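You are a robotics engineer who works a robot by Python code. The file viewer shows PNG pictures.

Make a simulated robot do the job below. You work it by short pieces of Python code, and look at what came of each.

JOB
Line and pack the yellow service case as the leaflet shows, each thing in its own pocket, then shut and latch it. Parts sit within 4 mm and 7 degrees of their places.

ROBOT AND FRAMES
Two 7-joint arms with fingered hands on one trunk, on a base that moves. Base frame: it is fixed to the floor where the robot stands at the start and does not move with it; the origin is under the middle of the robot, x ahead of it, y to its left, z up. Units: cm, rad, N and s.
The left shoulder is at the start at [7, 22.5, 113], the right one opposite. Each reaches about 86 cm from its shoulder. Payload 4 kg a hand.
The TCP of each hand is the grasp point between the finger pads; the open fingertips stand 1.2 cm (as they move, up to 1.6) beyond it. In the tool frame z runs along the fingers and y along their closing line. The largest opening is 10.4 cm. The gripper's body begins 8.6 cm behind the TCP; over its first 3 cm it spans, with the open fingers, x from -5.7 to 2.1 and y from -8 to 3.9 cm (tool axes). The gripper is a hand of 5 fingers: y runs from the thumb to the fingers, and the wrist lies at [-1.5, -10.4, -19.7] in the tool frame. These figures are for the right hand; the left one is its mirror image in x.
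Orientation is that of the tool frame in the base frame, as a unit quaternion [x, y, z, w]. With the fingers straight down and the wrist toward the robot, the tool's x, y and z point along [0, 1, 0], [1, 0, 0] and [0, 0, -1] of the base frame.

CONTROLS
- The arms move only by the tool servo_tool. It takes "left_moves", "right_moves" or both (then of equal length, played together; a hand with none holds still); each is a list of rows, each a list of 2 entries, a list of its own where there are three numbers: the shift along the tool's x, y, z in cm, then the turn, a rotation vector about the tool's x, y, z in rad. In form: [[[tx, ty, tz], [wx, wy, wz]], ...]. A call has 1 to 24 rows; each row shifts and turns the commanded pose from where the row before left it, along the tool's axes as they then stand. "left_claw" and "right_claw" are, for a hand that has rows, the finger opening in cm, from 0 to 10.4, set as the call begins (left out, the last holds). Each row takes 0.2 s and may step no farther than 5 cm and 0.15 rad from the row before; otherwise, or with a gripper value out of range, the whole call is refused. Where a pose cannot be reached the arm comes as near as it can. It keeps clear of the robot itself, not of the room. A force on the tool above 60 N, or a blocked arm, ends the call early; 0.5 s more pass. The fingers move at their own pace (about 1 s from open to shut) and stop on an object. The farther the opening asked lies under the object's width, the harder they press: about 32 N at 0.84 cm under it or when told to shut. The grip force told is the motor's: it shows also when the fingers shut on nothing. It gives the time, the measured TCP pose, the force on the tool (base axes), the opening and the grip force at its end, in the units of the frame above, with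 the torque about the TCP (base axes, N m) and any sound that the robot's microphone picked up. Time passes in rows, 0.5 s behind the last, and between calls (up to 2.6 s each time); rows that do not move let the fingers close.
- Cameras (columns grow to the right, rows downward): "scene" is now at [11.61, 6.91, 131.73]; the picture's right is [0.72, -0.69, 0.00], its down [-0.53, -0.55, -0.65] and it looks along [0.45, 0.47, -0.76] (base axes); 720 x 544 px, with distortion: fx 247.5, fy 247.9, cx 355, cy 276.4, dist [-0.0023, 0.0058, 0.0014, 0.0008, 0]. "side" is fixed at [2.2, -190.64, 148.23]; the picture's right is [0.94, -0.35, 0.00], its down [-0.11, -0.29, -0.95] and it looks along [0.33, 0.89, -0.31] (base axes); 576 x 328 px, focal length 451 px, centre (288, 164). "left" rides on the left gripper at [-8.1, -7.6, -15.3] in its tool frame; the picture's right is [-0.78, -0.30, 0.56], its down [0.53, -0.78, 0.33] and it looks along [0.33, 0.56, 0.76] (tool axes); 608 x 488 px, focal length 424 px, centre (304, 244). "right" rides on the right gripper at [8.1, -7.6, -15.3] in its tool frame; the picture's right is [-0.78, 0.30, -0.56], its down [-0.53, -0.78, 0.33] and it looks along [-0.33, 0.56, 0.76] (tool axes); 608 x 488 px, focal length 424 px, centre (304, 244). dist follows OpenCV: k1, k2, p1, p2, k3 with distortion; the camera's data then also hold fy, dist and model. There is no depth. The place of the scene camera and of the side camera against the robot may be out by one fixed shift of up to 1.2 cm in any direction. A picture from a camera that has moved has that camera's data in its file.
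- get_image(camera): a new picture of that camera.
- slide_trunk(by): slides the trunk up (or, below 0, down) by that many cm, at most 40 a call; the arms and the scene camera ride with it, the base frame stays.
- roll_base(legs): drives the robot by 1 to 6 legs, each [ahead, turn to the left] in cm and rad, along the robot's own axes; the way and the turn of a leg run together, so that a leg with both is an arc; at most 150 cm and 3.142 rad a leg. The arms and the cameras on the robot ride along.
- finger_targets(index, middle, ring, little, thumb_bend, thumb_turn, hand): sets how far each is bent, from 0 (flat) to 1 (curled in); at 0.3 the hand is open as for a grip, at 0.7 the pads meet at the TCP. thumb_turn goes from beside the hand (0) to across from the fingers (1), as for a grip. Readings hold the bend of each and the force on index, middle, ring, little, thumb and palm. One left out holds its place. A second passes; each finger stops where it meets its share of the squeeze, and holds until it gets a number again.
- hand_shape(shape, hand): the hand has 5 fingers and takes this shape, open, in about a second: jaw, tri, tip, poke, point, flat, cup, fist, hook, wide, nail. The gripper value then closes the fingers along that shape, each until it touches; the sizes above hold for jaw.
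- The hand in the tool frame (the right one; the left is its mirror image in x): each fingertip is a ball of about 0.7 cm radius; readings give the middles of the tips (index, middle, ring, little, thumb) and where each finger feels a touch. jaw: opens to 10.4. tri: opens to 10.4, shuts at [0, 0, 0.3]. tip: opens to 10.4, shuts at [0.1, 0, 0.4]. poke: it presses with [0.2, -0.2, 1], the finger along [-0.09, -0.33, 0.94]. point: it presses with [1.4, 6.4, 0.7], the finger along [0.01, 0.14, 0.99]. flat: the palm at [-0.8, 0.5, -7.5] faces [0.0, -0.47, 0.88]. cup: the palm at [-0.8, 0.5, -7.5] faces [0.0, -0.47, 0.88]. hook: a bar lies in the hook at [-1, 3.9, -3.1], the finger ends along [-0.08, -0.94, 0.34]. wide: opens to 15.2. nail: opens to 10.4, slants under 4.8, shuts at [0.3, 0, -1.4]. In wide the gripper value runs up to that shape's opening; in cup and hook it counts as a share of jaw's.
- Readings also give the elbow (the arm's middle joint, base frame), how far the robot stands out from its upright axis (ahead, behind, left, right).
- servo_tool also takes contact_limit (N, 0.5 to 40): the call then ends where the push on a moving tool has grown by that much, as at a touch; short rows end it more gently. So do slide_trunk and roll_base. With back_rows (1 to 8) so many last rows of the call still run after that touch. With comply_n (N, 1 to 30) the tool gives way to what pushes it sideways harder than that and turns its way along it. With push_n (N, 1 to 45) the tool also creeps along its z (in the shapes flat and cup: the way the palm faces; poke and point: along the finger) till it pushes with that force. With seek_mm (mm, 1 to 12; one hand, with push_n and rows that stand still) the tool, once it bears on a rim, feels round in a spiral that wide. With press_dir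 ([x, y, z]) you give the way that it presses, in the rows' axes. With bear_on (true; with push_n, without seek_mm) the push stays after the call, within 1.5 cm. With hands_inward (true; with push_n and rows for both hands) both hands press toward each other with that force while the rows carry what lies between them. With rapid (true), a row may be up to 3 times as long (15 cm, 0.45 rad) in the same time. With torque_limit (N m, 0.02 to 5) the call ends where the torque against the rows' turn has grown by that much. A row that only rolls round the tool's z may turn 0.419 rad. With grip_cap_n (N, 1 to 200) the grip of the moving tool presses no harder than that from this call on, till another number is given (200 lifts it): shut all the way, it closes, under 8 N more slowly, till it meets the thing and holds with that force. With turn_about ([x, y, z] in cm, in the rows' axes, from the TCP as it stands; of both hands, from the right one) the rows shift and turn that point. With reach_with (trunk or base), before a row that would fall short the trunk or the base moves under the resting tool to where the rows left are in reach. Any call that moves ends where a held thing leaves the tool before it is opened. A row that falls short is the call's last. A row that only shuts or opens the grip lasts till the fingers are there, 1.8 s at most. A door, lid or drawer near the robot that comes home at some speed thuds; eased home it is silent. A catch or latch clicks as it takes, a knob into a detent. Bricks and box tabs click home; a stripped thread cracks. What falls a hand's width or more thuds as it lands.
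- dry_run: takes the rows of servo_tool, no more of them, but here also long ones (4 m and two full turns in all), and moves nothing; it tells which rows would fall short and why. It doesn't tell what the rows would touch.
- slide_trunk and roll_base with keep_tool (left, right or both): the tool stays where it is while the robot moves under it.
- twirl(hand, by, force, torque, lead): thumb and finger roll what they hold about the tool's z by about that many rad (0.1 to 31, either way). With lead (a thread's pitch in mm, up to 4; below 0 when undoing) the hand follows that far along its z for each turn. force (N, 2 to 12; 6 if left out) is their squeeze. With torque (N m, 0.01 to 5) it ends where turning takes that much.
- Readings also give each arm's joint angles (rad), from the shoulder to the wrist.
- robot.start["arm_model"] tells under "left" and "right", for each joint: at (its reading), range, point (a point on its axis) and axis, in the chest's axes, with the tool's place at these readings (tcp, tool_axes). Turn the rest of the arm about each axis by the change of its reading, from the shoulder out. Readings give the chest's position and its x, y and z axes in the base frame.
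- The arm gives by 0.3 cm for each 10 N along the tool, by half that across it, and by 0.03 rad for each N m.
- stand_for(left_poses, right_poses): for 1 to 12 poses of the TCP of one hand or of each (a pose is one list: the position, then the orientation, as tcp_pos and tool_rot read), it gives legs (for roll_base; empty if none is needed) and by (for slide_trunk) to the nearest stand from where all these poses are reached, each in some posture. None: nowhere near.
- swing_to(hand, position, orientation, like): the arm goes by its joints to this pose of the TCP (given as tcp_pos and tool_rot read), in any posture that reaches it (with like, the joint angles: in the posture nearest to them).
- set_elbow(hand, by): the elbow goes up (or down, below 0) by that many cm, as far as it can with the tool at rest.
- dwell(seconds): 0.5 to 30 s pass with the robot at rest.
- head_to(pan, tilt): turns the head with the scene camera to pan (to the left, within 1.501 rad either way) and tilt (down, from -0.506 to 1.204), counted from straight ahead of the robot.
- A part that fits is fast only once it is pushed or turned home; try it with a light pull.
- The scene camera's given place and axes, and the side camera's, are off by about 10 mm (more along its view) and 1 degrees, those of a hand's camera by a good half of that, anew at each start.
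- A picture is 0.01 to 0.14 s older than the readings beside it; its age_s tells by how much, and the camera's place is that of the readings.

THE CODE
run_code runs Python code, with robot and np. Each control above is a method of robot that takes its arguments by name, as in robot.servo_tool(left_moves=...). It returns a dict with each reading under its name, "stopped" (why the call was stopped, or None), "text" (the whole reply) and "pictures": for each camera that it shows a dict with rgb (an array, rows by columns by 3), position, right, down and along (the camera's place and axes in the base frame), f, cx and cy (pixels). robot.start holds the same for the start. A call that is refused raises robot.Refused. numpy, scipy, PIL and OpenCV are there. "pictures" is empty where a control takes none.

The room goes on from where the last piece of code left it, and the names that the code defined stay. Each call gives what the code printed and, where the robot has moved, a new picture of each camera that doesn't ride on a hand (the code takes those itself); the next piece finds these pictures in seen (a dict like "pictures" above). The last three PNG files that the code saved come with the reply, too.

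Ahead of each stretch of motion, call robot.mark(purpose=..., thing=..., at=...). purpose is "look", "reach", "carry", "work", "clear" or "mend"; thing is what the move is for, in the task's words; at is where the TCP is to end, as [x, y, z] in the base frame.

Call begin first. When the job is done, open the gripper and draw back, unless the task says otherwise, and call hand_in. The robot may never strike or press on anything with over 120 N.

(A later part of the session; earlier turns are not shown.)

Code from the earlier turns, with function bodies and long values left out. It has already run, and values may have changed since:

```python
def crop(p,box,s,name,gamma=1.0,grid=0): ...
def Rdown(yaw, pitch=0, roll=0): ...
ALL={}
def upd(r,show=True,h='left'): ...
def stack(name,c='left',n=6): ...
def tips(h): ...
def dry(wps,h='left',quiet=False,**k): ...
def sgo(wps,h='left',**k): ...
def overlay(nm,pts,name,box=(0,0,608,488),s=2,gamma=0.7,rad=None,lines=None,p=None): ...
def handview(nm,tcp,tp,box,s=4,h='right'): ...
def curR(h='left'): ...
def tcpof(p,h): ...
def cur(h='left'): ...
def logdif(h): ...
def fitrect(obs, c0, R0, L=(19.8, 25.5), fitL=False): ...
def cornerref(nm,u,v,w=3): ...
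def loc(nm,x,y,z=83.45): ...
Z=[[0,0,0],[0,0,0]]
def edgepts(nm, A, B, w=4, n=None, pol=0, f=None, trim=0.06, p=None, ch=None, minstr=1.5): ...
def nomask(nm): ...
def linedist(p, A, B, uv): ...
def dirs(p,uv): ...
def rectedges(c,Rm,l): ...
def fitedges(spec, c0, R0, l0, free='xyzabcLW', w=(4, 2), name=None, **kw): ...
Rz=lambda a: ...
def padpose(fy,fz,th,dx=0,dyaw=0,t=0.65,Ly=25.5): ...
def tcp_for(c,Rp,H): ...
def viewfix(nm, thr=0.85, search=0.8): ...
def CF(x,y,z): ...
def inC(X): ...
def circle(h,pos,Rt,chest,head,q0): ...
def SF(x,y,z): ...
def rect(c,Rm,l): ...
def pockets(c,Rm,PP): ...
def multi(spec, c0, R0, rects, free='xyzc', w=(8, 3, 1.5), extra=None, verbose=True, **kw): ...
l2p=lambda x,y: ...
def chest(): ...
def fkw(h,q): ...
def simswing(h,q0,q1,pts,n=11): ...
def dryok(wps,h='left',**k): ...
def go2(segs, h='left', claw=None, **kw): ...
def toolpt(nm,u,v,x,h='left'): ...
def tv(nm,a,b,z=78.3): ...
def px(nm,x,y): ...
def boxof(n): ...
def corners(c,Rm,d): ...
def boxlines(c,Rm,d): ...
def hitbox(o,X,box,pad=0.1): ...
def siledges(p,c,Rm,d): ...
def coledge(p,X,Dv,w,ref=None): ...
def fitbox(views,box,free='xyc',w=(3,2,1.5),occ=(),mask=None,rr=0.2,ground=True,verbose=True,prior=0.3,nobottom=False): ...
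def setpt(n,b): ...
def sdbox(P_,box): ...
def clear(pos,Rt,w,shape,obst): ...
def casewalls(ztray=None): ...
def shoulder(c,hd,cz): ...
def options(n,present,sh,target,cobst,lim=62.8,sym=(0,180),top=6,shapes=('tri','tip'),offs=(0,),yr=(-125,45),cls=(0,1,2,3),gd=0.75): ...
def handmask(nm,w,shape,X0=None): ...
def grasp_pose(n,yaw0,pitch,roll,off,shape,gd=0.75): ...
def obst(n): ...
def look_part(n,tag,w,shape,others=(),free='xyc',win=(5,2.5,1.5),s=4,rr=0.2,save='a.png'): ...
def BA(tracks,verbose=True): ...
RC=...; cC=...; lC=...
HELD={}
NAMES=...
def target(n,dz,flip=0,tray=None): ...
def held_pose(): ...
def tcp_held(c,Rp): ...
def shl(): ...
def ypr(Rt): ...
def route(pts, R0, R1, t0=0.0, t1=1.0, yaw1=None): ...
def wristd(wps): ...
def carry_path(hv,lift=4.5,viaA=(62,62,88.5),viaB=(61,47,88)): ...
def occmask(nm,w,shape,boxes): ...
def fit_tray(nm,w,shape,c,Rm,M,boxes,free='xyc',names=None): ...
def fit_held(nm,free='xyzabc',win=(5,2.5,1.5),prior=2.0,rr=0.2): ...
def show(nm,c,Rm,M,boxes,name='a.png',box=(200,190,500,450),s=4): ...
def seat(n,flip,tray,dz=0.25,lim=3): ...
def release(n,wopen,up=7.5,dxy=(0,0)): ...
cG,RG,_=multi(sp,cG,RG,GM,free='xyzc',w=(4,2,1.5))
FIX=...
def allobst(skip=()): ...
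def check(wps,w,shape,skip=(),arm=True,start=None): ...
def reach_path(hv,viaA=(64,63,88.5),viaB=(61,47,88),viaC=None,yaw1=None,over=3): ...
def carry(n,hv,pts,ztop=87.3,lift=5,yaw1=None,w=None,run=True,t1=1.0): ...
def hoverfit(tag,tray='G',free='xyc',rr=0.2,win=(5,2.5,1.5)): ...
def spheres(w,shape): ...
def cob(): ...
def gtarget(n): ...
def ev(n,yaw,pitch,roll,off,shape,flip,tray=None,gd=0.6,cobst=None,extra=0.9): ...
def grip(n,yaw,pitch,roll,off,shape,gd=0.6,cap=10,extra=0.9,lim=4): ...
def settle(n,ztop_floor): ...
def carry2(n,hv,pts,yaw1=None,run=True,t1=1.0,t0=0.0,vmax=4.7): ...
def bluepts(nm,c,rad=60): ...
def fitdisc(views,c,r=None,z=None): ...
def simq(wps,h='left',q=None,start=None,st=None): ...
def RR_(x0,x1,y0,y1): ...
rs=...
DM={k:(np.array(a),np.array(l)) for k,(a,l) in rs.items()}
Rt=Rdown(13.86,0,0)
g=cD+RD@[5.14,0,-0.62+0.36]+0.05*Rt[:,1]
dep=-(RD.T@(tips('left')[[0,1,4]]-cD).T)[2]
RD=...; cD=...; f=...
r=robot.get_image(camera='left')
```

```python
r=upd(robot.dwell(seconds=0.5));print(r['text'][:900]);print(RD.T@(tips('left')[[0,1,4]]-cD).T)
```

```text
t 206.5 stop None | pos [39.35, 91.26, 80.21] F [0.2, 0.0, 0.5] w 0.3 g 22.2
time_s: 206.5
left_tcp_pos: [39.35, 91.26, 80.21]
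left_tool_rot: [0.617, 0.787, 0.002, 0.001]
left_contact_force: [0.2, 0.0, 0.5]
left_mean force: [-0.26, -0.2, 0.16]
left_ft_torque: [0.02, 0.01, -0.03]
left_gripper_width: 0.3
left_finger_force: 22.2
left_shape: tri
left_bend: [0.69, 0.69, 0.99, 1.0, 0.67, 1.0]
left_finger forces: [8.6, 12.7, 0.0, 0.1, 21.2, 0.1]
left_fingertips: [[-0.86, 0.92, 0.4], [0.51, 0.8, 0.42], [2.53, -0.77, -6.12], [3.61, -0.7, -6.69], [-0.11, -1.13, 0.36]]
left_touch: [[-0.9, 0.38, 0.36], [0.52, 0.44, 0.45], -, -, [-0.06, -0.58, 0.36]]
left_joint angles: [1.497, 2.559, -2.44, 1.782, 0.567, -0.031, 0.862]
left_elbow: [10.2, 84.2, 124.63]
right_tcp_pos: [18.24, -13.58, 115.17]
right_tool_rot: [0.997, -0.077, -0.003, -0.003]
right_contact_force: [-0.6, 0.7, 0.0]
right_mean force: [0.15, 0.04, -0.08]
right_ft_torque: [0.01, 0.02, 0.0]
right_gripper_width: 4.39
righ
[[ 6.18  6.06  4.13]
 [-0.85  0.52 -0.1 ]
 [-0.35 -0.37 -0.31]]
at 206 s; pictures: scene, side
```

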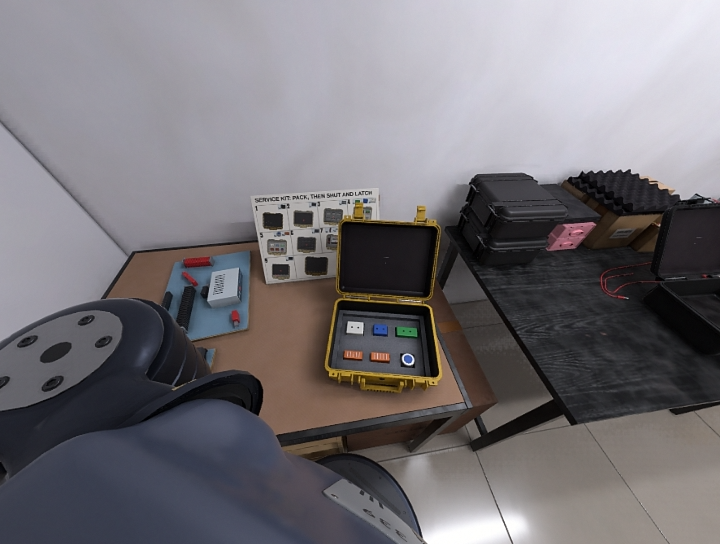

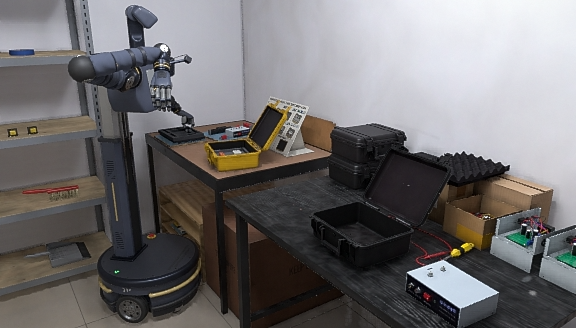

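```python
def fitD(tag,c,Rm,free='xyzabc',names=('out','inst','bcoil','rclip'),w=(6,3,1.5),wd=0.6,save=True):
    stack(tag,'left');nm=tag+'_left';f=handmask(nm,wd,'tri')
    c,Rm,_=multi({nm:{k:[0,1,2,3] for k in names}},c,Rm,DM,free=free,w=w,f=f,n=10,minstr=2.0)
    if save: show(nm,c,Rm,DM,[],box=(208,130,608,488),s=3)
    return c,Rm
cD,RD=fitD('49',cD,RD,save=False)
p,Rt=cur('left');HD=(Rt.T@(cD-p),Rt.T@RD);print(HD)
tgt=tcp_for(cG+[0,0,2.2],RG,HD)
robot.mark(purpose="carry",thing="dark tray",at=tgt[0].tolist())
r=go2([([(p+[0,0,1.2],Rt)],0.6,0.1),([(p+[0,0,3.5],Rt)],1.2,0.1)])
p,Rt=cur('left');c1,R1=fitD('50',p+Rt@HD[0],Rt@HD[1]);print(Rt.T@(c1-p),r['left_fingertips'],r['left_touch'])
```

```text
centre [34.19 89.62 80.1 ] ypr [14.86  0.01 -0.09] extra []
    49_l/out0:0.0 49_l/out1:-0.0 49_l/out3:0.0 49_l/ins0:-0.0 49_l/ins1:-0.0 49_l/ins3:-0.1 49_l/bco0:-0.0 49_l/bco1:-0.1 49_l/bco2:-0.0 49_l/rcl0:-0.0 49_l/rcl1:-0.0 49_l/rcl3:-0.1
(array([-0.22, -5.23,  0.02]), array([[ 0.02,  1.  , -0.  ],
       [ 1.  , -0.02,  0.  ],
       [ 0.  , -0.  , -1.  ]]))
t 208.0 stop None | pos [39.48, 91.23, 83.73] F [0.0, -0.5, -0.5] w 0.31 g 21.8
   err [0.19 0.2  0.03] [ 0.   -0.02 -0.04] ff [9.0, 12.6, 0.0, 0.0, 21.7, 0.0] T [0.05, -0.05, 0.03]
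centre [34.37 89.84 83.6 ] ypr [14.78 -0.82 -0.49] extra []
    50_l/out0:0.0 50_l/out1:0.0 50_l/out3:0.0 50_l/ins0:-0.0 50_l/ins1:-0.0 50_l/ins3:-0.1 50_l/bco0:-0.0 50_l/bco1:-0.1 50_l/bco2:-0.0 50_l/rcl0:-0.0 50_l/rcl1:-0.0 50_l/rcl3:-0.1
[-0.2  -5.25  0.05] [[-0.86, 0.92, 0.4], [0.63, 0.84, 0.43], [2.53, -0.53, -6.48], [3.65, -0.67, -7.05], [-0.11, -1.13, 0.36]] [[-0.84, 0.38, 0.32], [0.52, 0.28, 0.4], None, None, [-0.1, -0.61, 0.26]]
at 208 s; pictures: scene, side, a.png
```

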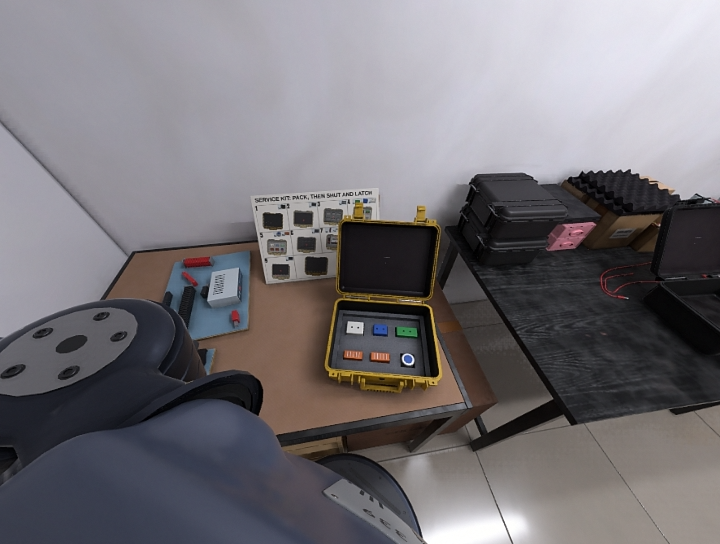

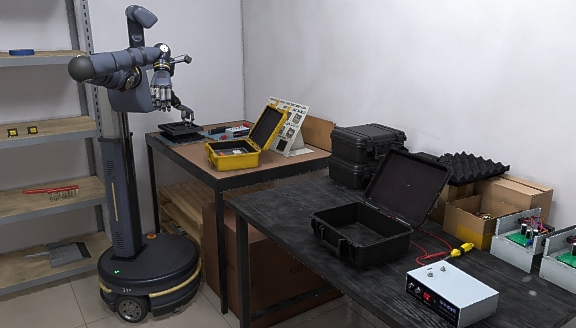

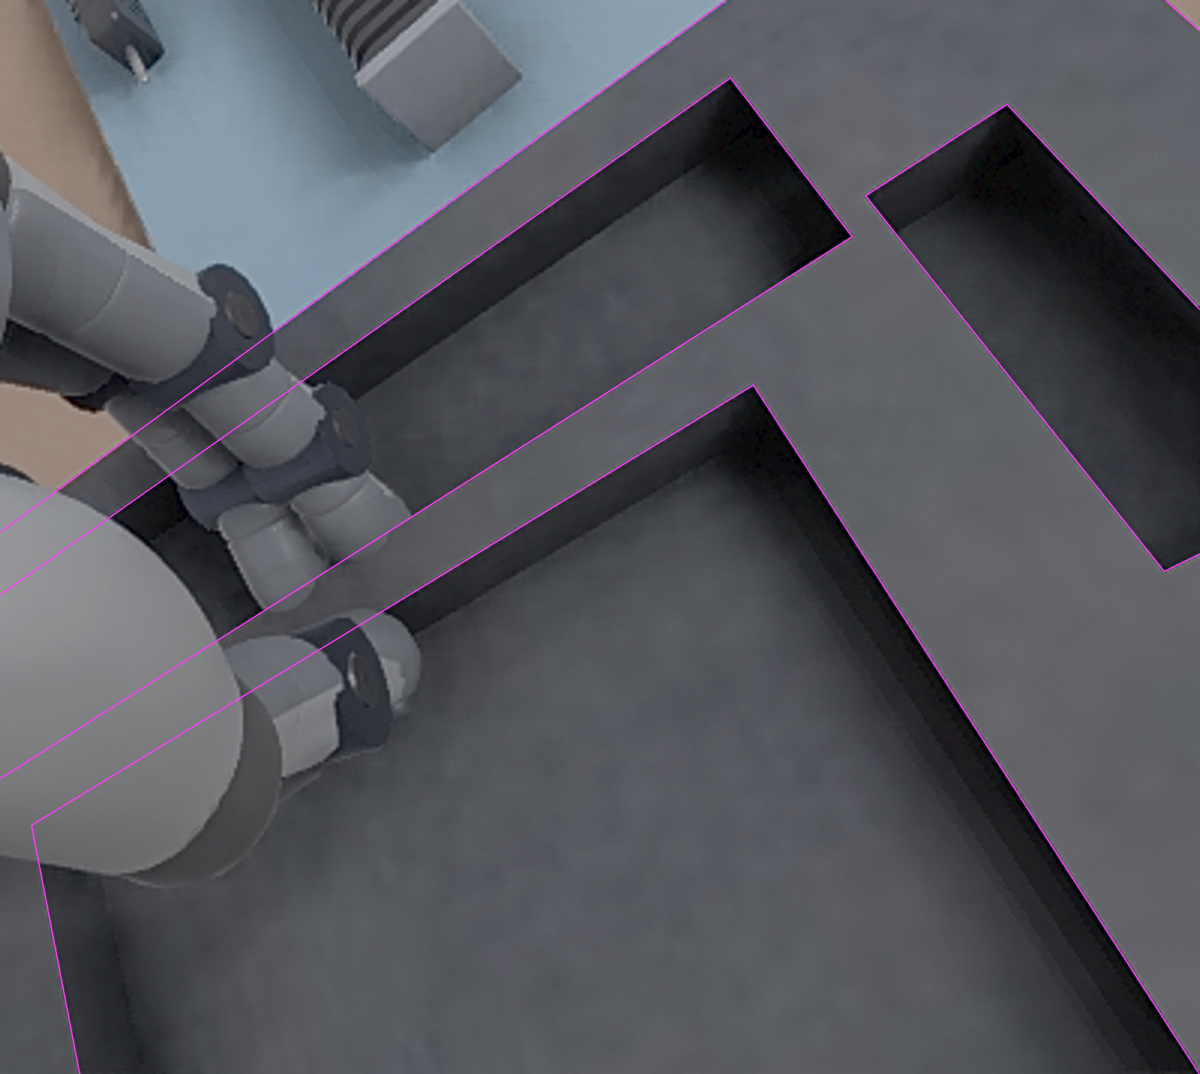

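```python
p,Rt=cur('left');HD=(Rt.T@(c1-p),Rt.T@R1)
HELD.update(n='tray',t=HD[0]+HD[1]@[0,0,-1.1],R=HD[1],d=np.array([19.7,25.6,2.2]),wd=0.6,shape='tri')
FIX['stack']=(np.array([34.1,89.8,77.]),FIX['stack'][1],np.array([20.5,26,2.2]))
RT=Rz(0.5);cT=np.array([53.03,31.16,0])
hv=tcp_for(cT+[0,0,83.63+2.2+1.2],RT,HD);print(hv[0],ypr(hv[1]))
pts=[(42,88,87),(53,68,89),(57,45,89),hv[0]+[-0.3,1.5,1.2]]
wps=carry2('tray',hv,pts,run=False,vmax=4.0)
q=simq(wps)
```

```text
[58.28 31.31 87.07] [-0.55 -0.15  0.8 ]
wrist (np.float64(25.9), np.float64(41.6), 16) | nearest [(1.23, 'wF', '100%'), (1.24, 'wB', '100%'), (1.27, 'wL', '100%'), (1.35, 'wR', '100%'), (1.8, 'lid', '100%')]
18 rows: every row is in reach
[39. 91. 84.] [14.  0. -0.] [ 1.35  2.55 -2.37  1.86 -0.56 -0.02  2.08] 0.02
[45. 83. 88.] [11.  0.  0.] [ 1.04  2.36 -2.18  2.14 -0.37 -0.3   2.13] 0.0
[52. 71. 89.] [8. 0. 0.] [ 0.83  2.08 -1.84  2.35 -0.   -0.68  1.98] 0.0
[55. 58. 89.] [5. 0. 0.] [ 0.88  1.72 -1.65  2.44  0.26 -1.11  1.86] 0.0
[57. 45. 89.] [ 2. -0.  1.] [ 0.99  1.24 -1.57  2.35  0.41 -1.48  1.84] 0.0
[58. 33. 88.] [-1. -0.  1.] [ 1.06  0.83 -1.54  2.11  0.48 -1.63  1.83] 0.0
[58. 31. 87.] [-1. -0.  1.] [ 1.05  0.79 -1.55  2.06  0.46 -1.62  1.83] 0.0
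at 208 s; pictures: scene, side
```

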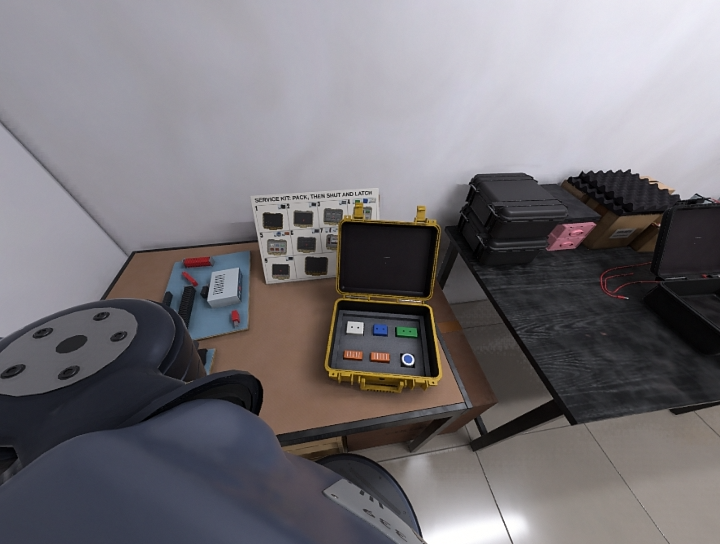

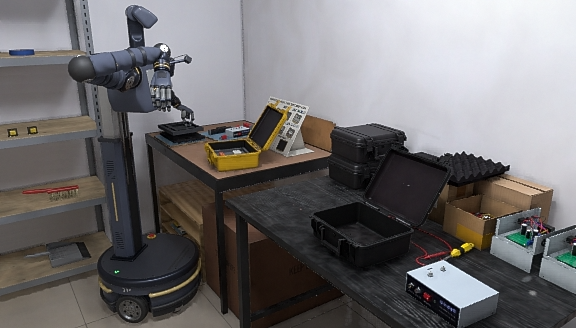

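```python
r=carry2('tray',hv,pts,vmax=4.0)
p,Rt=cur('left');c1,R1=fitD('51',p+Rt@HD[0],Rt@HD[1],save=False);print(Rt.T@(c1-p),r['left_fingertips'],r['left_touch'])
overlay('51_left',None,'a.png',box=(208,0,608,488),s=2.5,lines=[rect(c1,R1,DM['out'][1]),rect(cC,RC,lC)],gamma=0.55)
print('tray in case frame',RC.T@(c1-cC),ypr(R1)[0]-90,lC)
```

```text
wrist (np.float64(25.9), np.float64(41.6), 16) | nearest [(1.23, 'wF', '100%'), (1.24, 'wB', '100%'), (1.27, 'wL', '100%'), (1.35, 'wR', '100%'), (1.8, 'lid', '100%')]
18 rows: every row is in reach
t 212.3 stop None | pos [58.28, 31.3, 86.97] F [-0.6, 0.1, -0.4] w 0.44 g 21.9
   err [ 0.05 -0.15 -0.08] [ 0.03 -0.08  0.05] q [ 1.42  0.73 -1.98  2.06  0.61 -1.48  2.08] elb [56.3, 59.98, 118.87] chest z 123.7
[9.5, 11.5, 0.0, 0.0, 21.1, 0.1]
centre [53.15 30.84 86.95] ypr [4.17 1.83 0.12] extra []
    51_l/out0:0.0 51_l/out1:-0.8 51_l/ins0:-0.0 51_l/ins1:-0.0 51_l/ins3:-0.0 51_l/bco0:-0.0 51_l/bco1:-0.0 51_l/bco2:-0.0 51_l/rcl0:-0.0 51_l/rcl1:0.0 51_l/rcl2:-0.0 51_l/rcl3:-0.1
[-0.37 -5.17  0.03] [[-0.77, 0.89, 0.3], [0.88, 0.66, 0.37], [2.45, -0.45, -6.53], [3.65, -0.67, -7.05], [0.0, -1.07, 0.25]] [[-0.77, 0.53, 0.45], [0.86, 0.26, 0.39], None, None, [0.1, -0.65, 0.13]]
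Traceback (most recent call last):
  File "code126", line 3, in <module>
    overlay('51_left',None,'a.png',box=(208,0,608,488),s=2.5,lines=[rect(c1,R1,DM['out'][1]),rect(cC,RC,lC)],gamma=0.55)
    ~~~~~~~^^^^^^^^^^^^^^^^^^^^^^^^^^^^^^^^^^^^^^^^^^^^^^^^^^^^^^^^^^^^^^^^^^^^^^^^^^^^^^^^^^^^^^^^^^^^^^^^^^^^^^^^^^^^^
  File "code25", line 16, in overlay
    a=cr(p,box,s,gamma).copy()
      ~~^^^^^^^^^^^^^^^
  File "code17", line 6, in cr
    return np.array(Image.fromarray(a).crop(box).resize(((box[2]-box[0])*s,(box[3]-box[1])*s),Image.BICUBIC))
                    ~~~~~~~~~~~~~~~~~~~~~~~~~~~~~~~~~~~^^^^^^^^^^^^^^^^^^^^^^^^^^^^^^^^^^^^^^^^^^^^^^^^^^^^^
TypeError: 'float' object cannot be interpreted as an integer
at 212 s; pictures: scene, side
```

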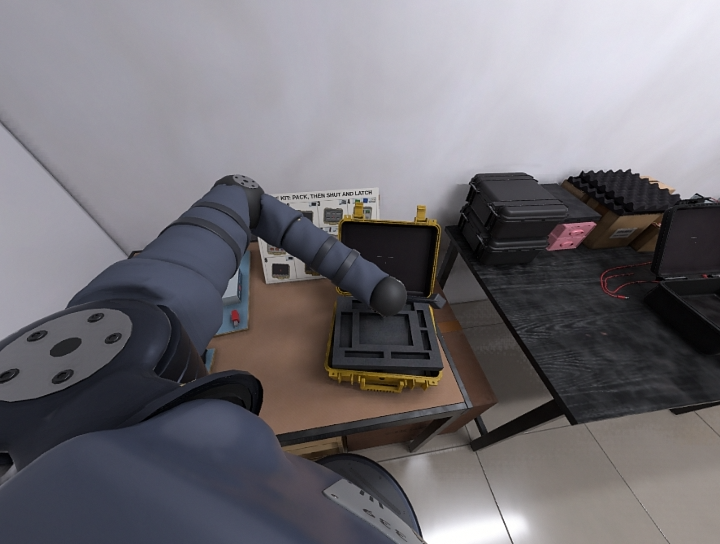

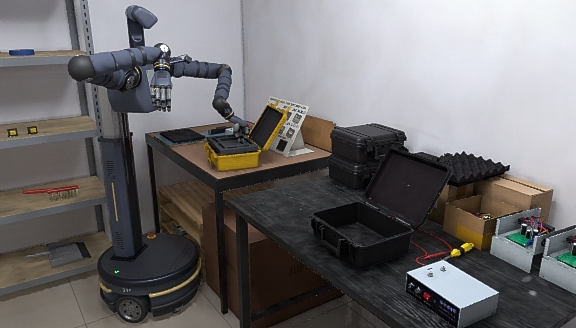

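```python
overlay('51_left',None,'a.png',box=(208,88,608,488),s=3,lines=[rect(c1+R1@a,R1,l) for a,l in DM.values()]+[rect(cC,RC,lC)],gamma=0.55)
print('tray in case frame',RC.T@(c1-cC),ypr(R1)[0]-90,lC)
stack('51','scene');crop(ALL['51_scene'],(300,270,470,410),7,'b.png',gamma=0.6)
```

```text
tray in case frame [ 0.11 -0.23  3.32] 4.173069681047508 [20.69 27.01]
at 212 s; pictures: a.png, b.png
```

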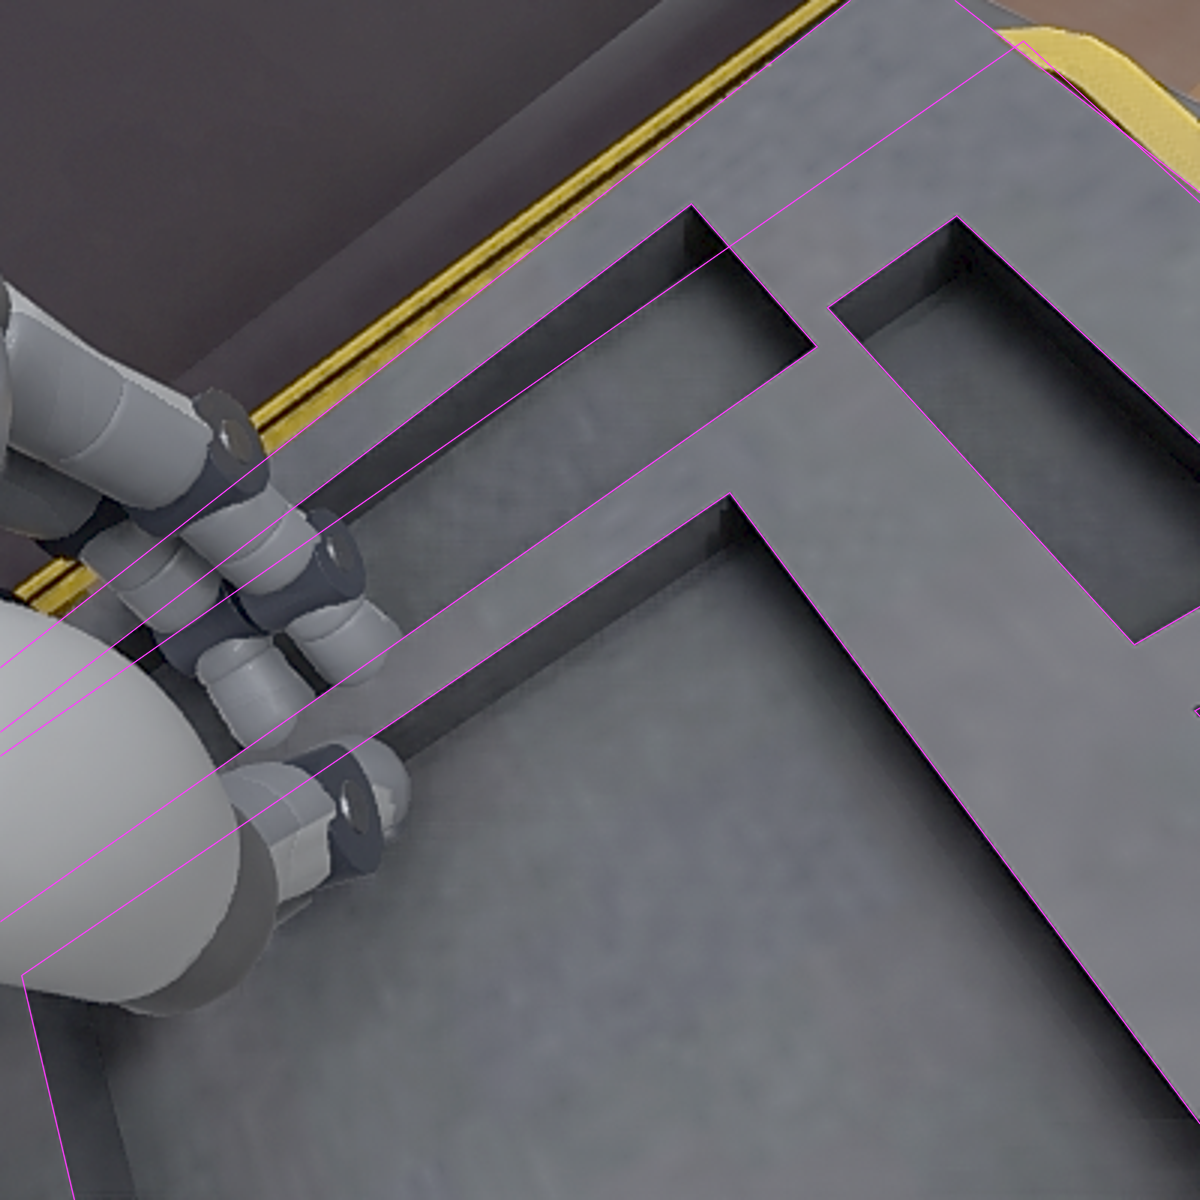

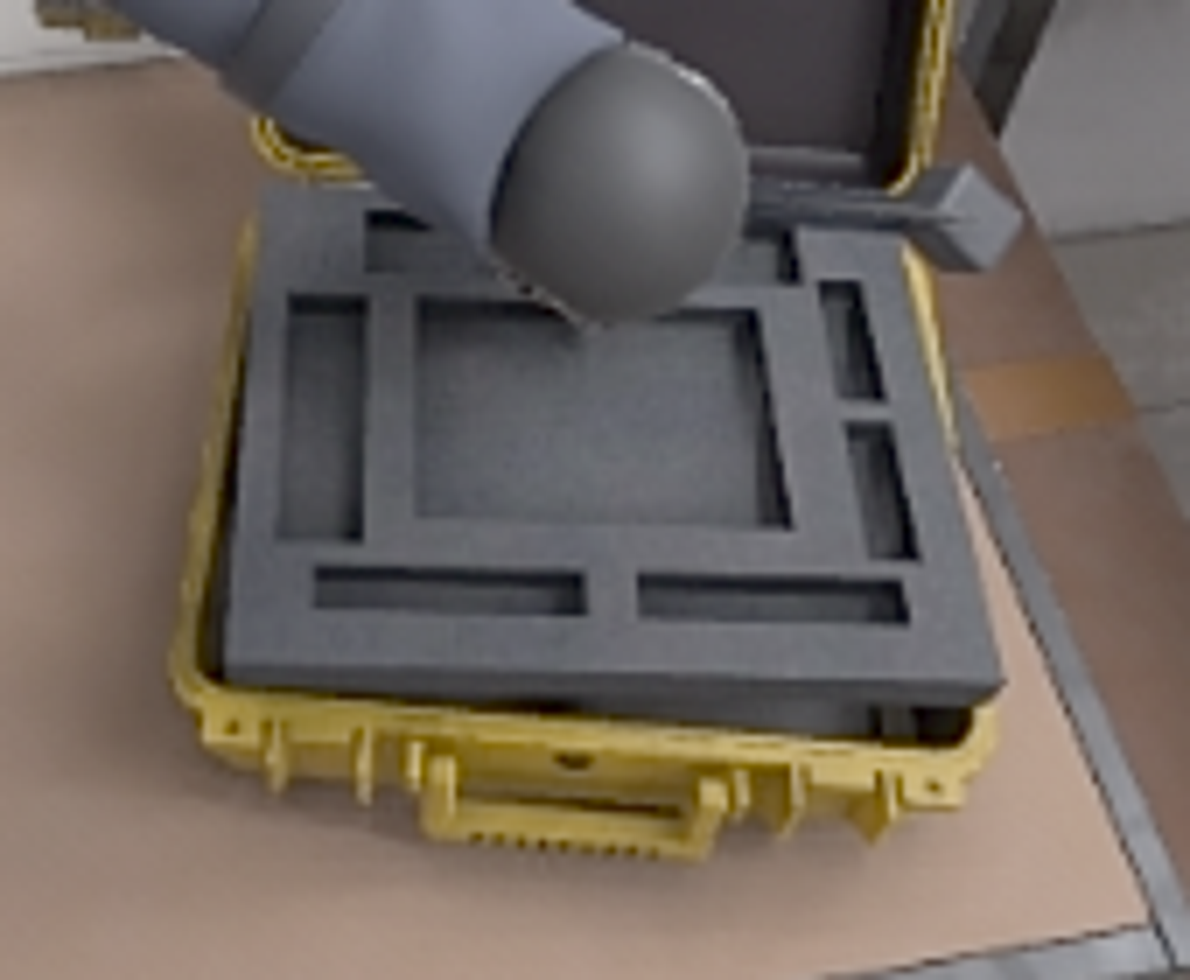

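```python
p,Rt=cur('left');HD=(Rt.T@(c1-p),Rt.T@R1)
w=tcp_for(cT+[0,0,83.63+2.2+0.5],RT,HD)
robot.mark(purpose="carry",thing="dark tray",at=tcp_for(cT+[0,0,79.14+2.2],RT,HD)[0].tolist())
r=go2([([w],0.4,0.025)],contact_limit=3)
p,Rt=cur('left');c1,R1=fitD('52',p+Rt@HD[0],Rt@HD[1],save=False);print(Rt.T@(c1-p),r['left_fingertips'],r['left_touch'])
overlay('52_left',None,'a.png',box=(208,88,608,488),s=3,lines=[rect(c1+R1@a,R1,l) for a,l in DM.values()]+[rect(cC,RC,lC)],gamma=0.55)
print('tray in case frame',RC.T@(c1-cC),ypr(R1)[0]-90,lC)
stack('52','scene');crop(ALL['52_scene'],(300,270,470,410),7,'b.png',gamma=0.6)
```

```text
t 213.2 stop None | pos [58.17, 31.43, 86.22] F [0.2, -0.1, -0.5] w 0.44 g 21.4
   err [ 0.   -0.01 -0.07] [ 0.03 -0.01 -0.11] ff [9.5, 11.6, 0.1, 0.0, 21.2, 0.0] T [-0.01, 0.01, 0.01]
centre [53.03 31.18 86.26] ypr [ 0.22  0.02 -0.1 ] extra []
    52_l/out0:-0.4 52_l/out1:0.0 52_l/ins0:-0.0 52_l/ins1:0.0 52_l/ins3:-0.0 52_l/bco0:0.1 52_l/bco1:-0.0 52_l/bco2:-0.1 52_l/rcl0:0.0 52_l/rcl1:-0.0 52_l/rcl2:0.0 52_l/rcl3:-0.0
[-0.35 -5.17  0.03] [[-0.77, 0.89, 0.3], [0.88, 0.66, 0.37], [2.45, -0.45, -6.53], [3.65, -0.67, -7.05], [0.0, -1.07, 0.25]] [[-0.86, 0.53, 0.44], [0.85, 0.35, 0.41], None, None, [0.11, -0.64, 0.23]]
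tray in case frame [-0.01  0.11  2.63] 0.22369281961648824 [20.69 27.01]
at 213 s; pictures: scene, side, a.png, b.png
```

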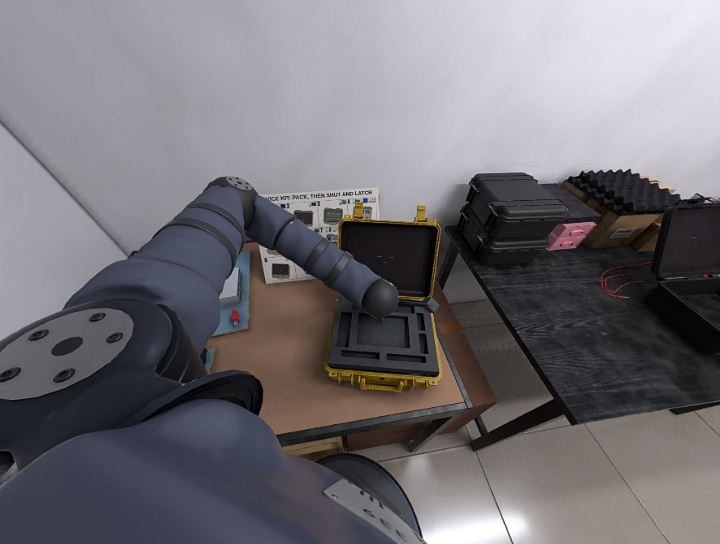

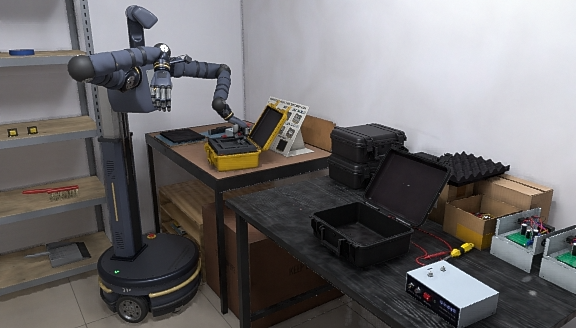

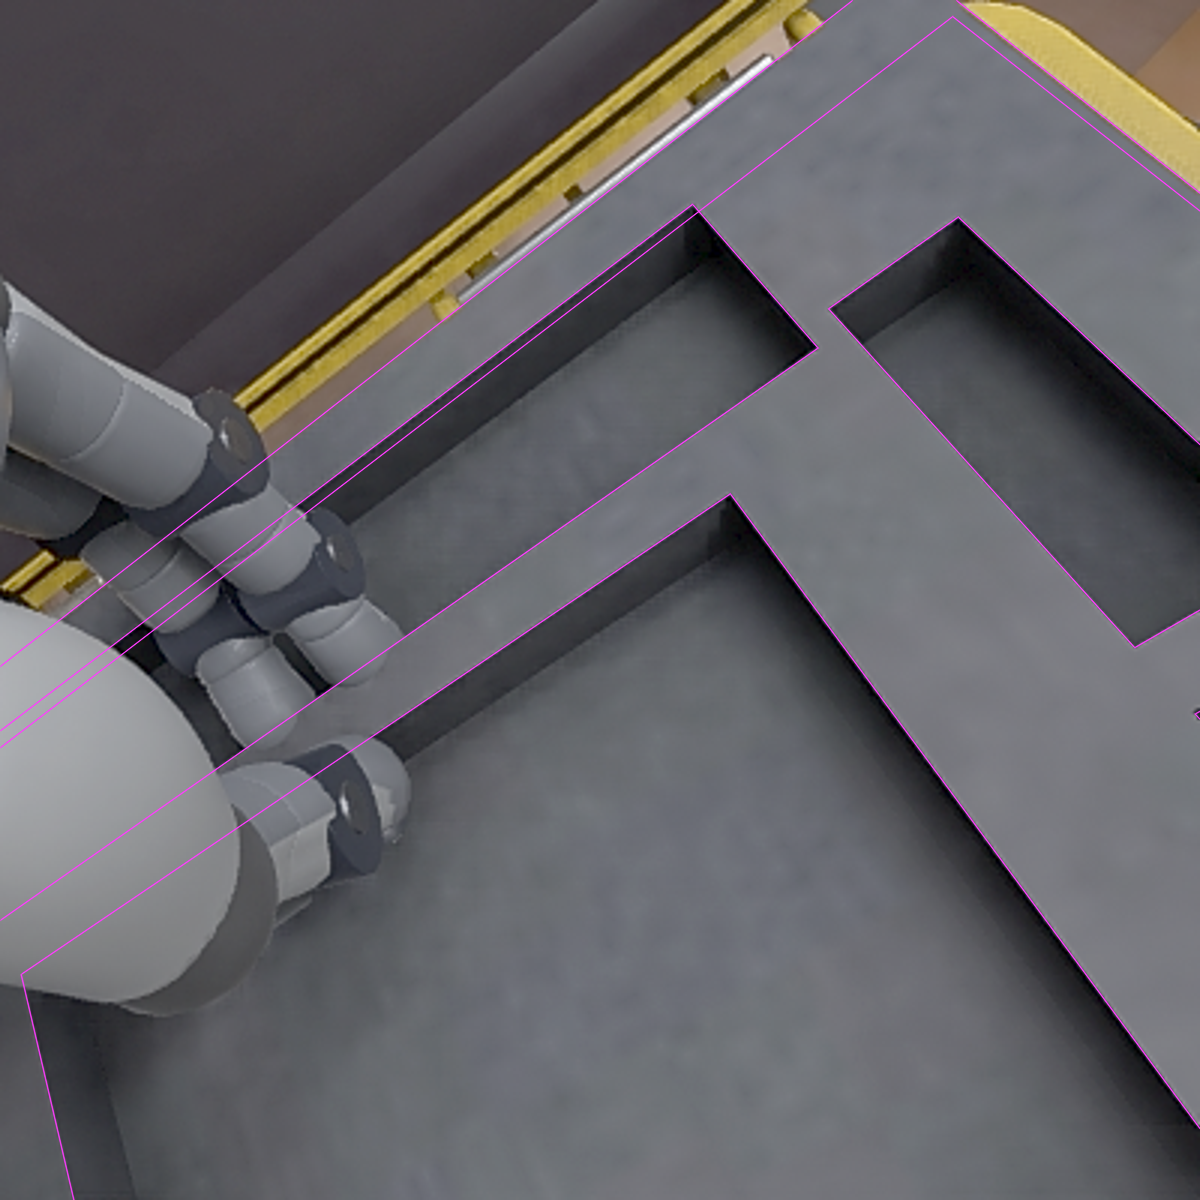

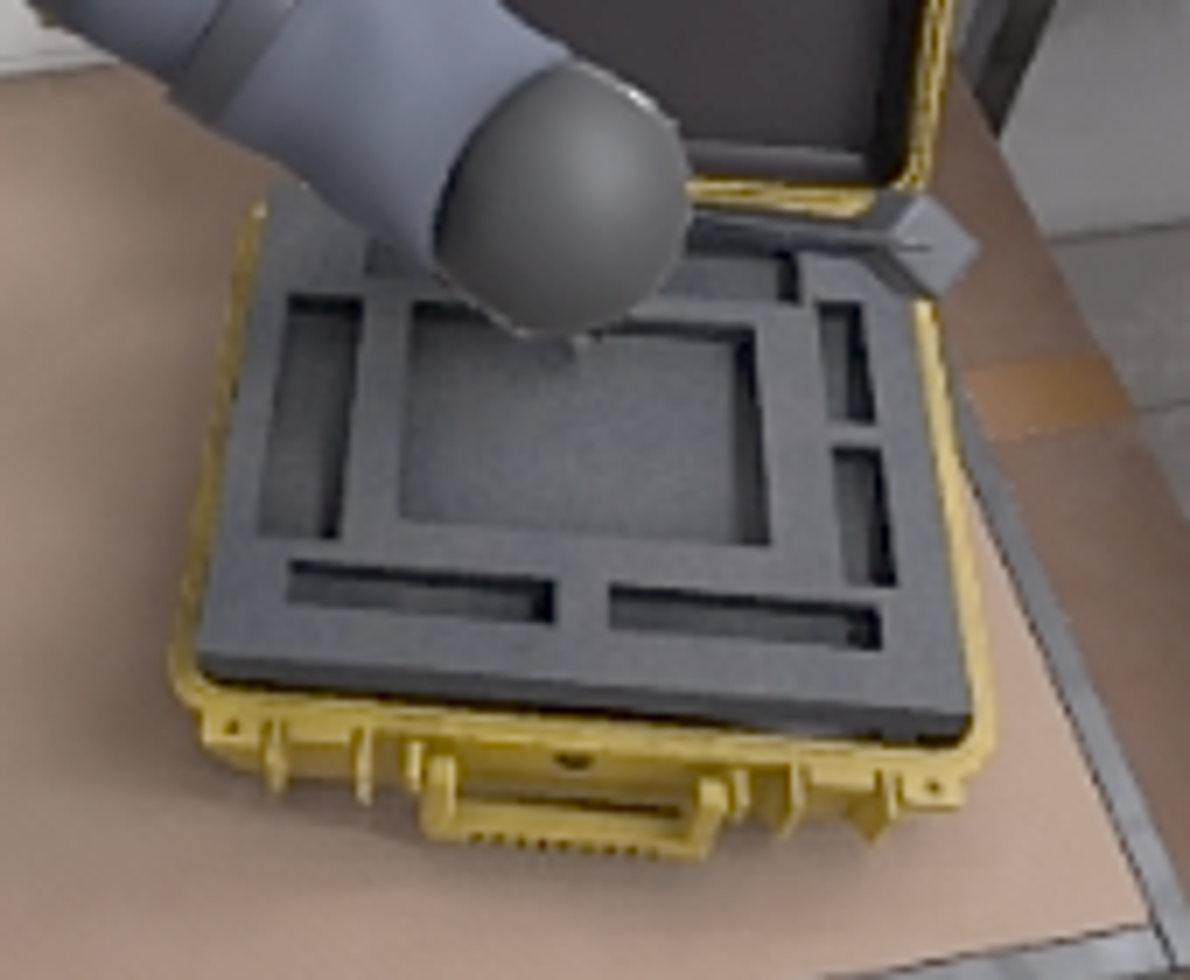

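```python
p,Rt=cur('left');HD=(Rt.T@(c1-p),Rt.T@R1)
W=lambda z:tcp_for(cT+[0,0,z],RT,HD)
r=go2([([W(85.2)],0.35,0.03),([W(81.9)],0.5,0.03),([W(80.9)],0.2,0.03)],contact_limit=2.5)
p,Rt=cur('left');c1,R1=fitD('53',p+Rt@HD[0],Rt@HD[1],save=False);print(Rt.T@(c1-p),r['left_fingertips'],r['left_touch'])
overlay('53_left',None,'a.png',box=(208,88,608,488),s=3,lines=[rect(c1+R1@a,R1,l) for a,l in DM.values()]+[rect(cC,RC,lC)],gamma=0.55)
print('tray in case frame',RC.T@(c1-cC),ypr(R1)[0]-90,lC)
stack('53','scene');crop(ALL['53_scene'],(300,270,470,410),7,'b.png',gamma=0.6)
```

```text
t 216.2 stop stopped in row 12 (left hand): the force on the tool changed by as much as was asked; the commanded pose now lies on the row's line, as far along as the tool got | pos [58.09, 31.36, 82.3] F [-0.6, -0.6, -0.2] w 0.54 g 21.6
   err [-0.15  0.23  1.41] [0.11 0.13 0.08] ff [9.2, 12.2, 0.0, 0.0, 21.7, 0.0] T [0.0, 0.0, -0.02]
centre [52.86 31.61 82.37] ypr [0.29 1.51 0.47] extra []
    53_l/out0:-0.1 53_l/out1:-0.2 53_l/ins0:-0.0 53_l/ins1:-0.0 53_l/ins3:-0.0 53_l/bco0:0.1 53_l/bco1:-0.0 53_l/bco2:-0.1 53_l/rcl0:0.0 53_l/rcl1:0.0 53_l/rcl2:0.1 53_l/rcl3:-0.1
[-0.12 -5.21 -0.01] [[-0.77, 0.89, 0.3], [1.48, 0.73, 0.32], [2.45, -0.45, -6.53], [3.65, -0.67, -7.05], [0.24, -1.09, 0.21]] [[-0.8, 0.51, 0.41], [1.4, 0.28, 0.31], None, None, [0.29, -0.58, 0.13]]
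tray in case frame [-0.17  0.55 -1.26] 0.28611240741612676 [20.69 27.01]
at 216 s; pictures: scene, side, a.png, b.png
```

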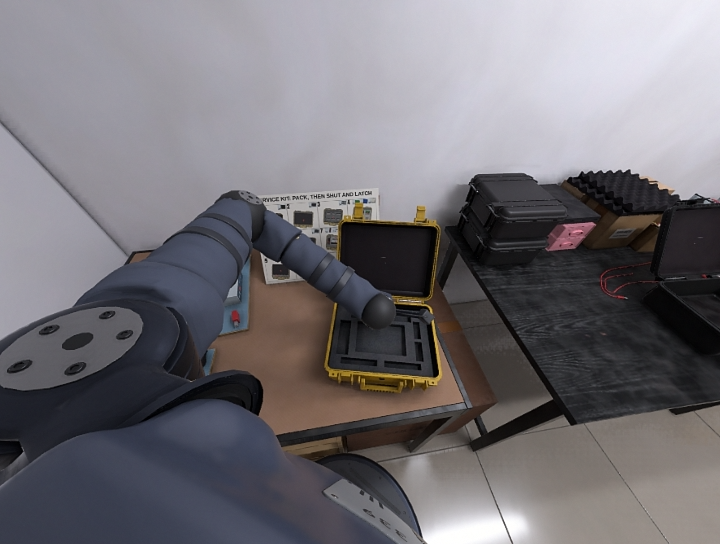

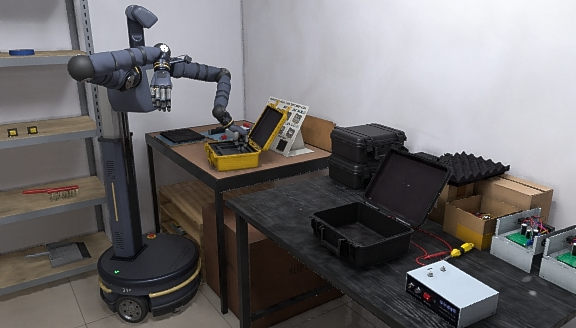

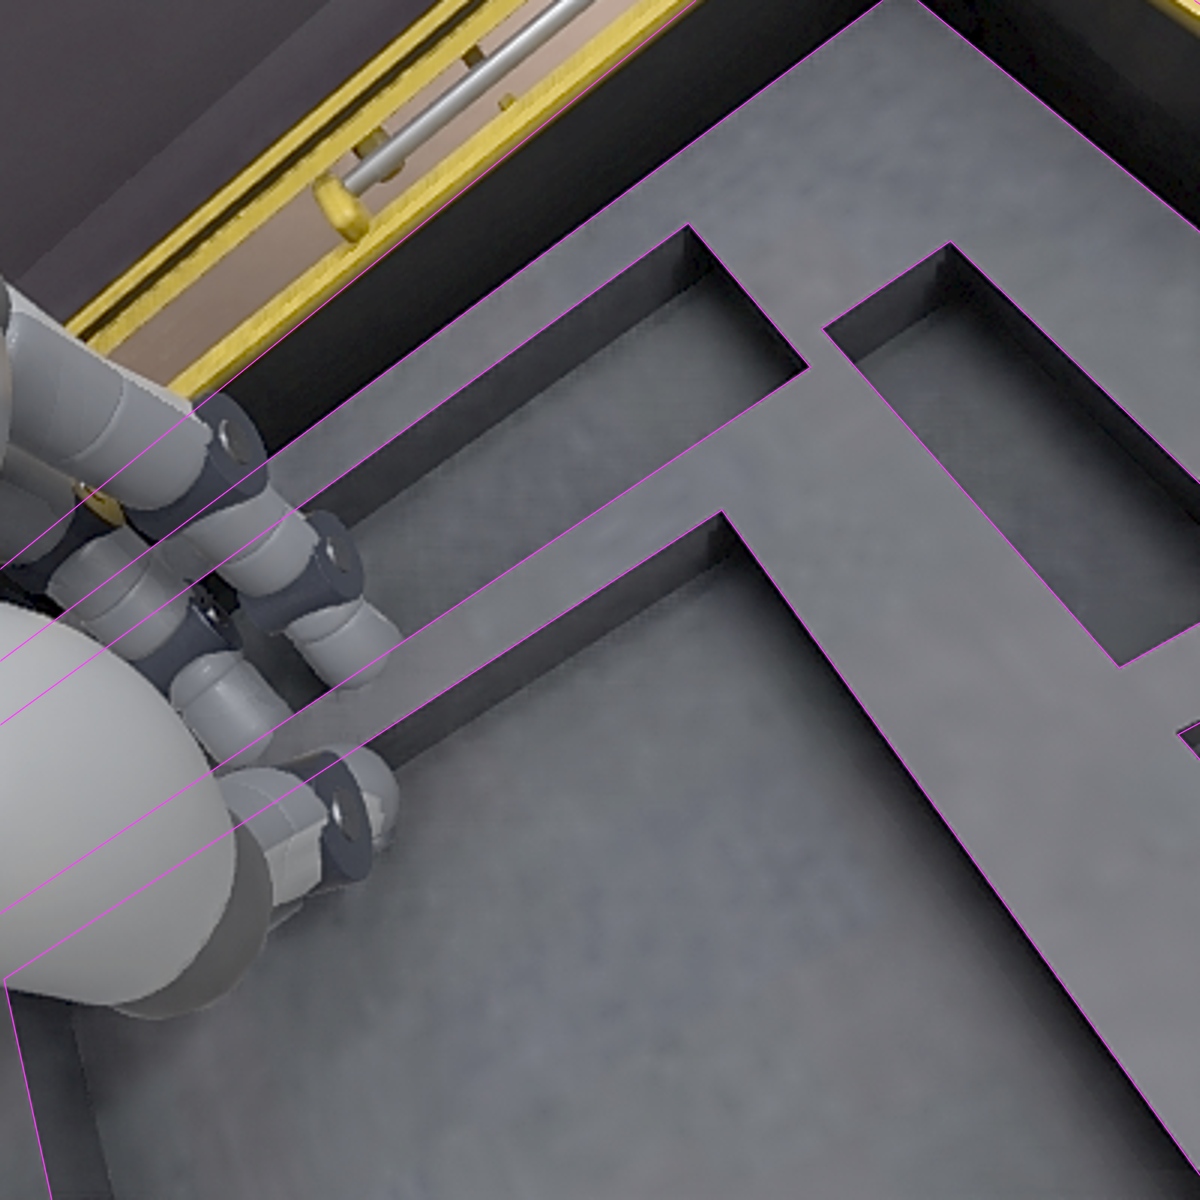

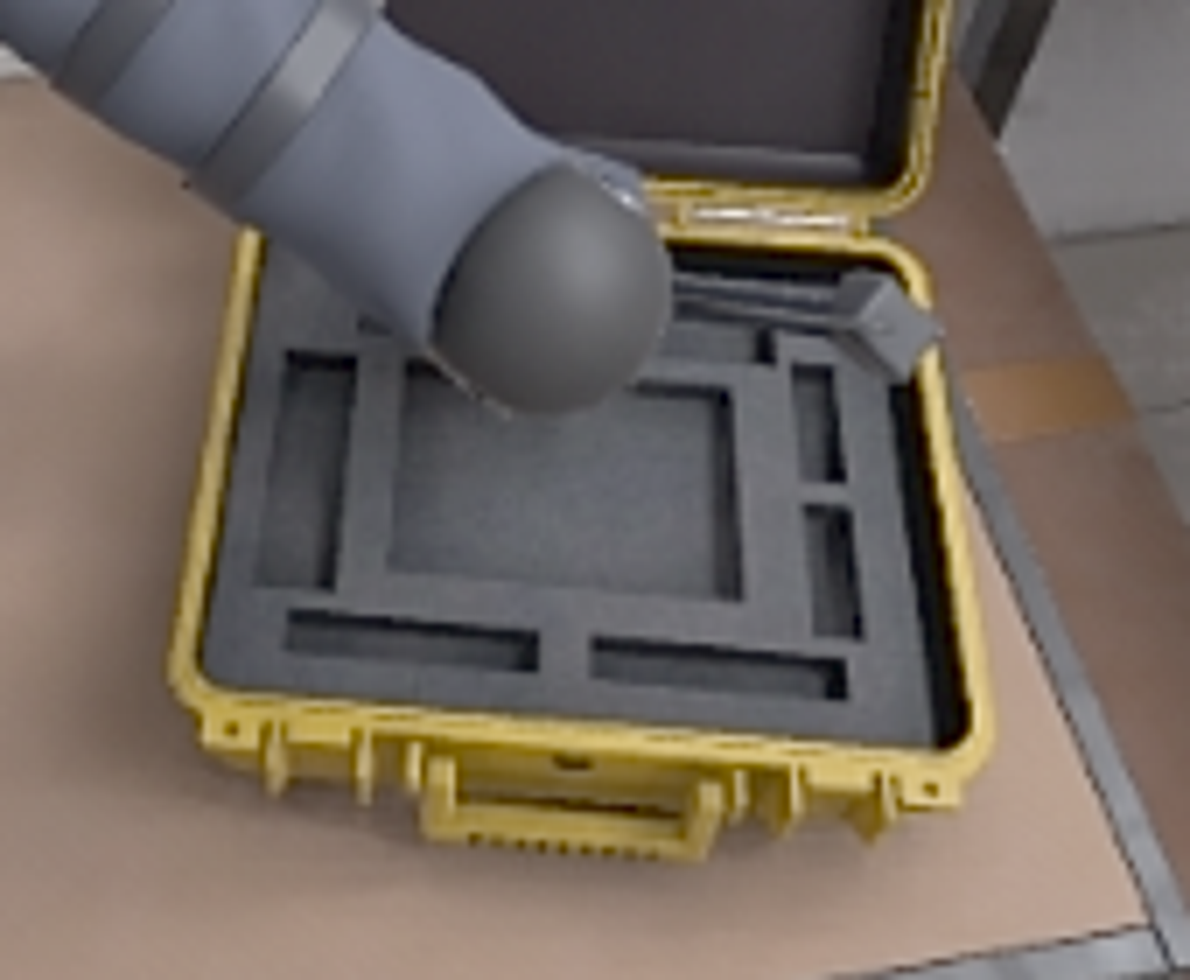

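```python
p,Rt=cur('left');HD=(Rt.T@(c1-p),Rt.T@R1)
W=lambda z:tcp_for(cT+[0,0,z],RT,HD)
r=go2([([W(82.3)],0.3,0.02),([W(80.9)],0.2,0.03)],contact_limit=2.5)
p,Rt=cur('left');c1,R1=fitD('54',p+Rt@HD[0],Rt@HD[1],save=False);print(Rt.T@(c1-p),r['left_fingertips'],r['left_touch'])
overlay('54_left',None,'a.png',box=(208,88,608,488),s=3,lines=[rect(c1+R1@a,R1,l) for a,l in DM.values()]+[rect(cC,RC,lC)],gamma=0.55)
print('tray in case frame',RC.T@(c1-cC),ypr(R1)[0]-90,lC)
stack('54','scene');crop(ALL['54_scene'],(300,270,470,410),7,'b.png',gamma=0.6)
```

```text
t 218.6 stop stopped in row 9 (left hand): the force on the tool changed by as much as was asked; the commanded pose now lies on the row's line, as far along as the tool got | pos [58.48, 31.01, 81.06] F [1.0, 0.1, 1.1] w 0.46 g 22.2
   err [0.1  0.02 0.19] [-0.04 -0.05  0.24] ff [9.7, 11.7, 0.0, 0.0, 21.0, 0.0] T [0.02, -0.01, 0.07]
centre [53.11 31.31 81.08] ypr [-1.02  0.03 -0.24] extra []
    54_l/out0:-0.1 54_l/out1:-0.1 54_l/ins0:-0.1 54_l/ins1:-0.0 54_l/ins3:-0.0 54_l/bco0:0.1 54_l/bco1:-0.0 54_l/bco2:-0.1 54_l/rcl0:0.0 54_l/rcl1:-0.0 54_l/rcl2:0.0 54_l/rcl3:-0.1
[ 0.02 -5.24 -0.01] [[-0.8, 0.83, 0.35], [1.13, 0.71, 0.39], [2.45, -0.45, -6.53], [3.65, -0.67, -7.05], [0.37, -1.04, 0.21]] [[-0.85, 0.4, 0.33], [1.2, 0.28, 0.41], None, None, [0.24, -0.55, 0.18]]
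tray in case frame [ 0.07  0.24 -2.55] -1.0233834760164342 [20.69 27.01]
at 219 s; pictures: scene, side, a.png, b.png
```

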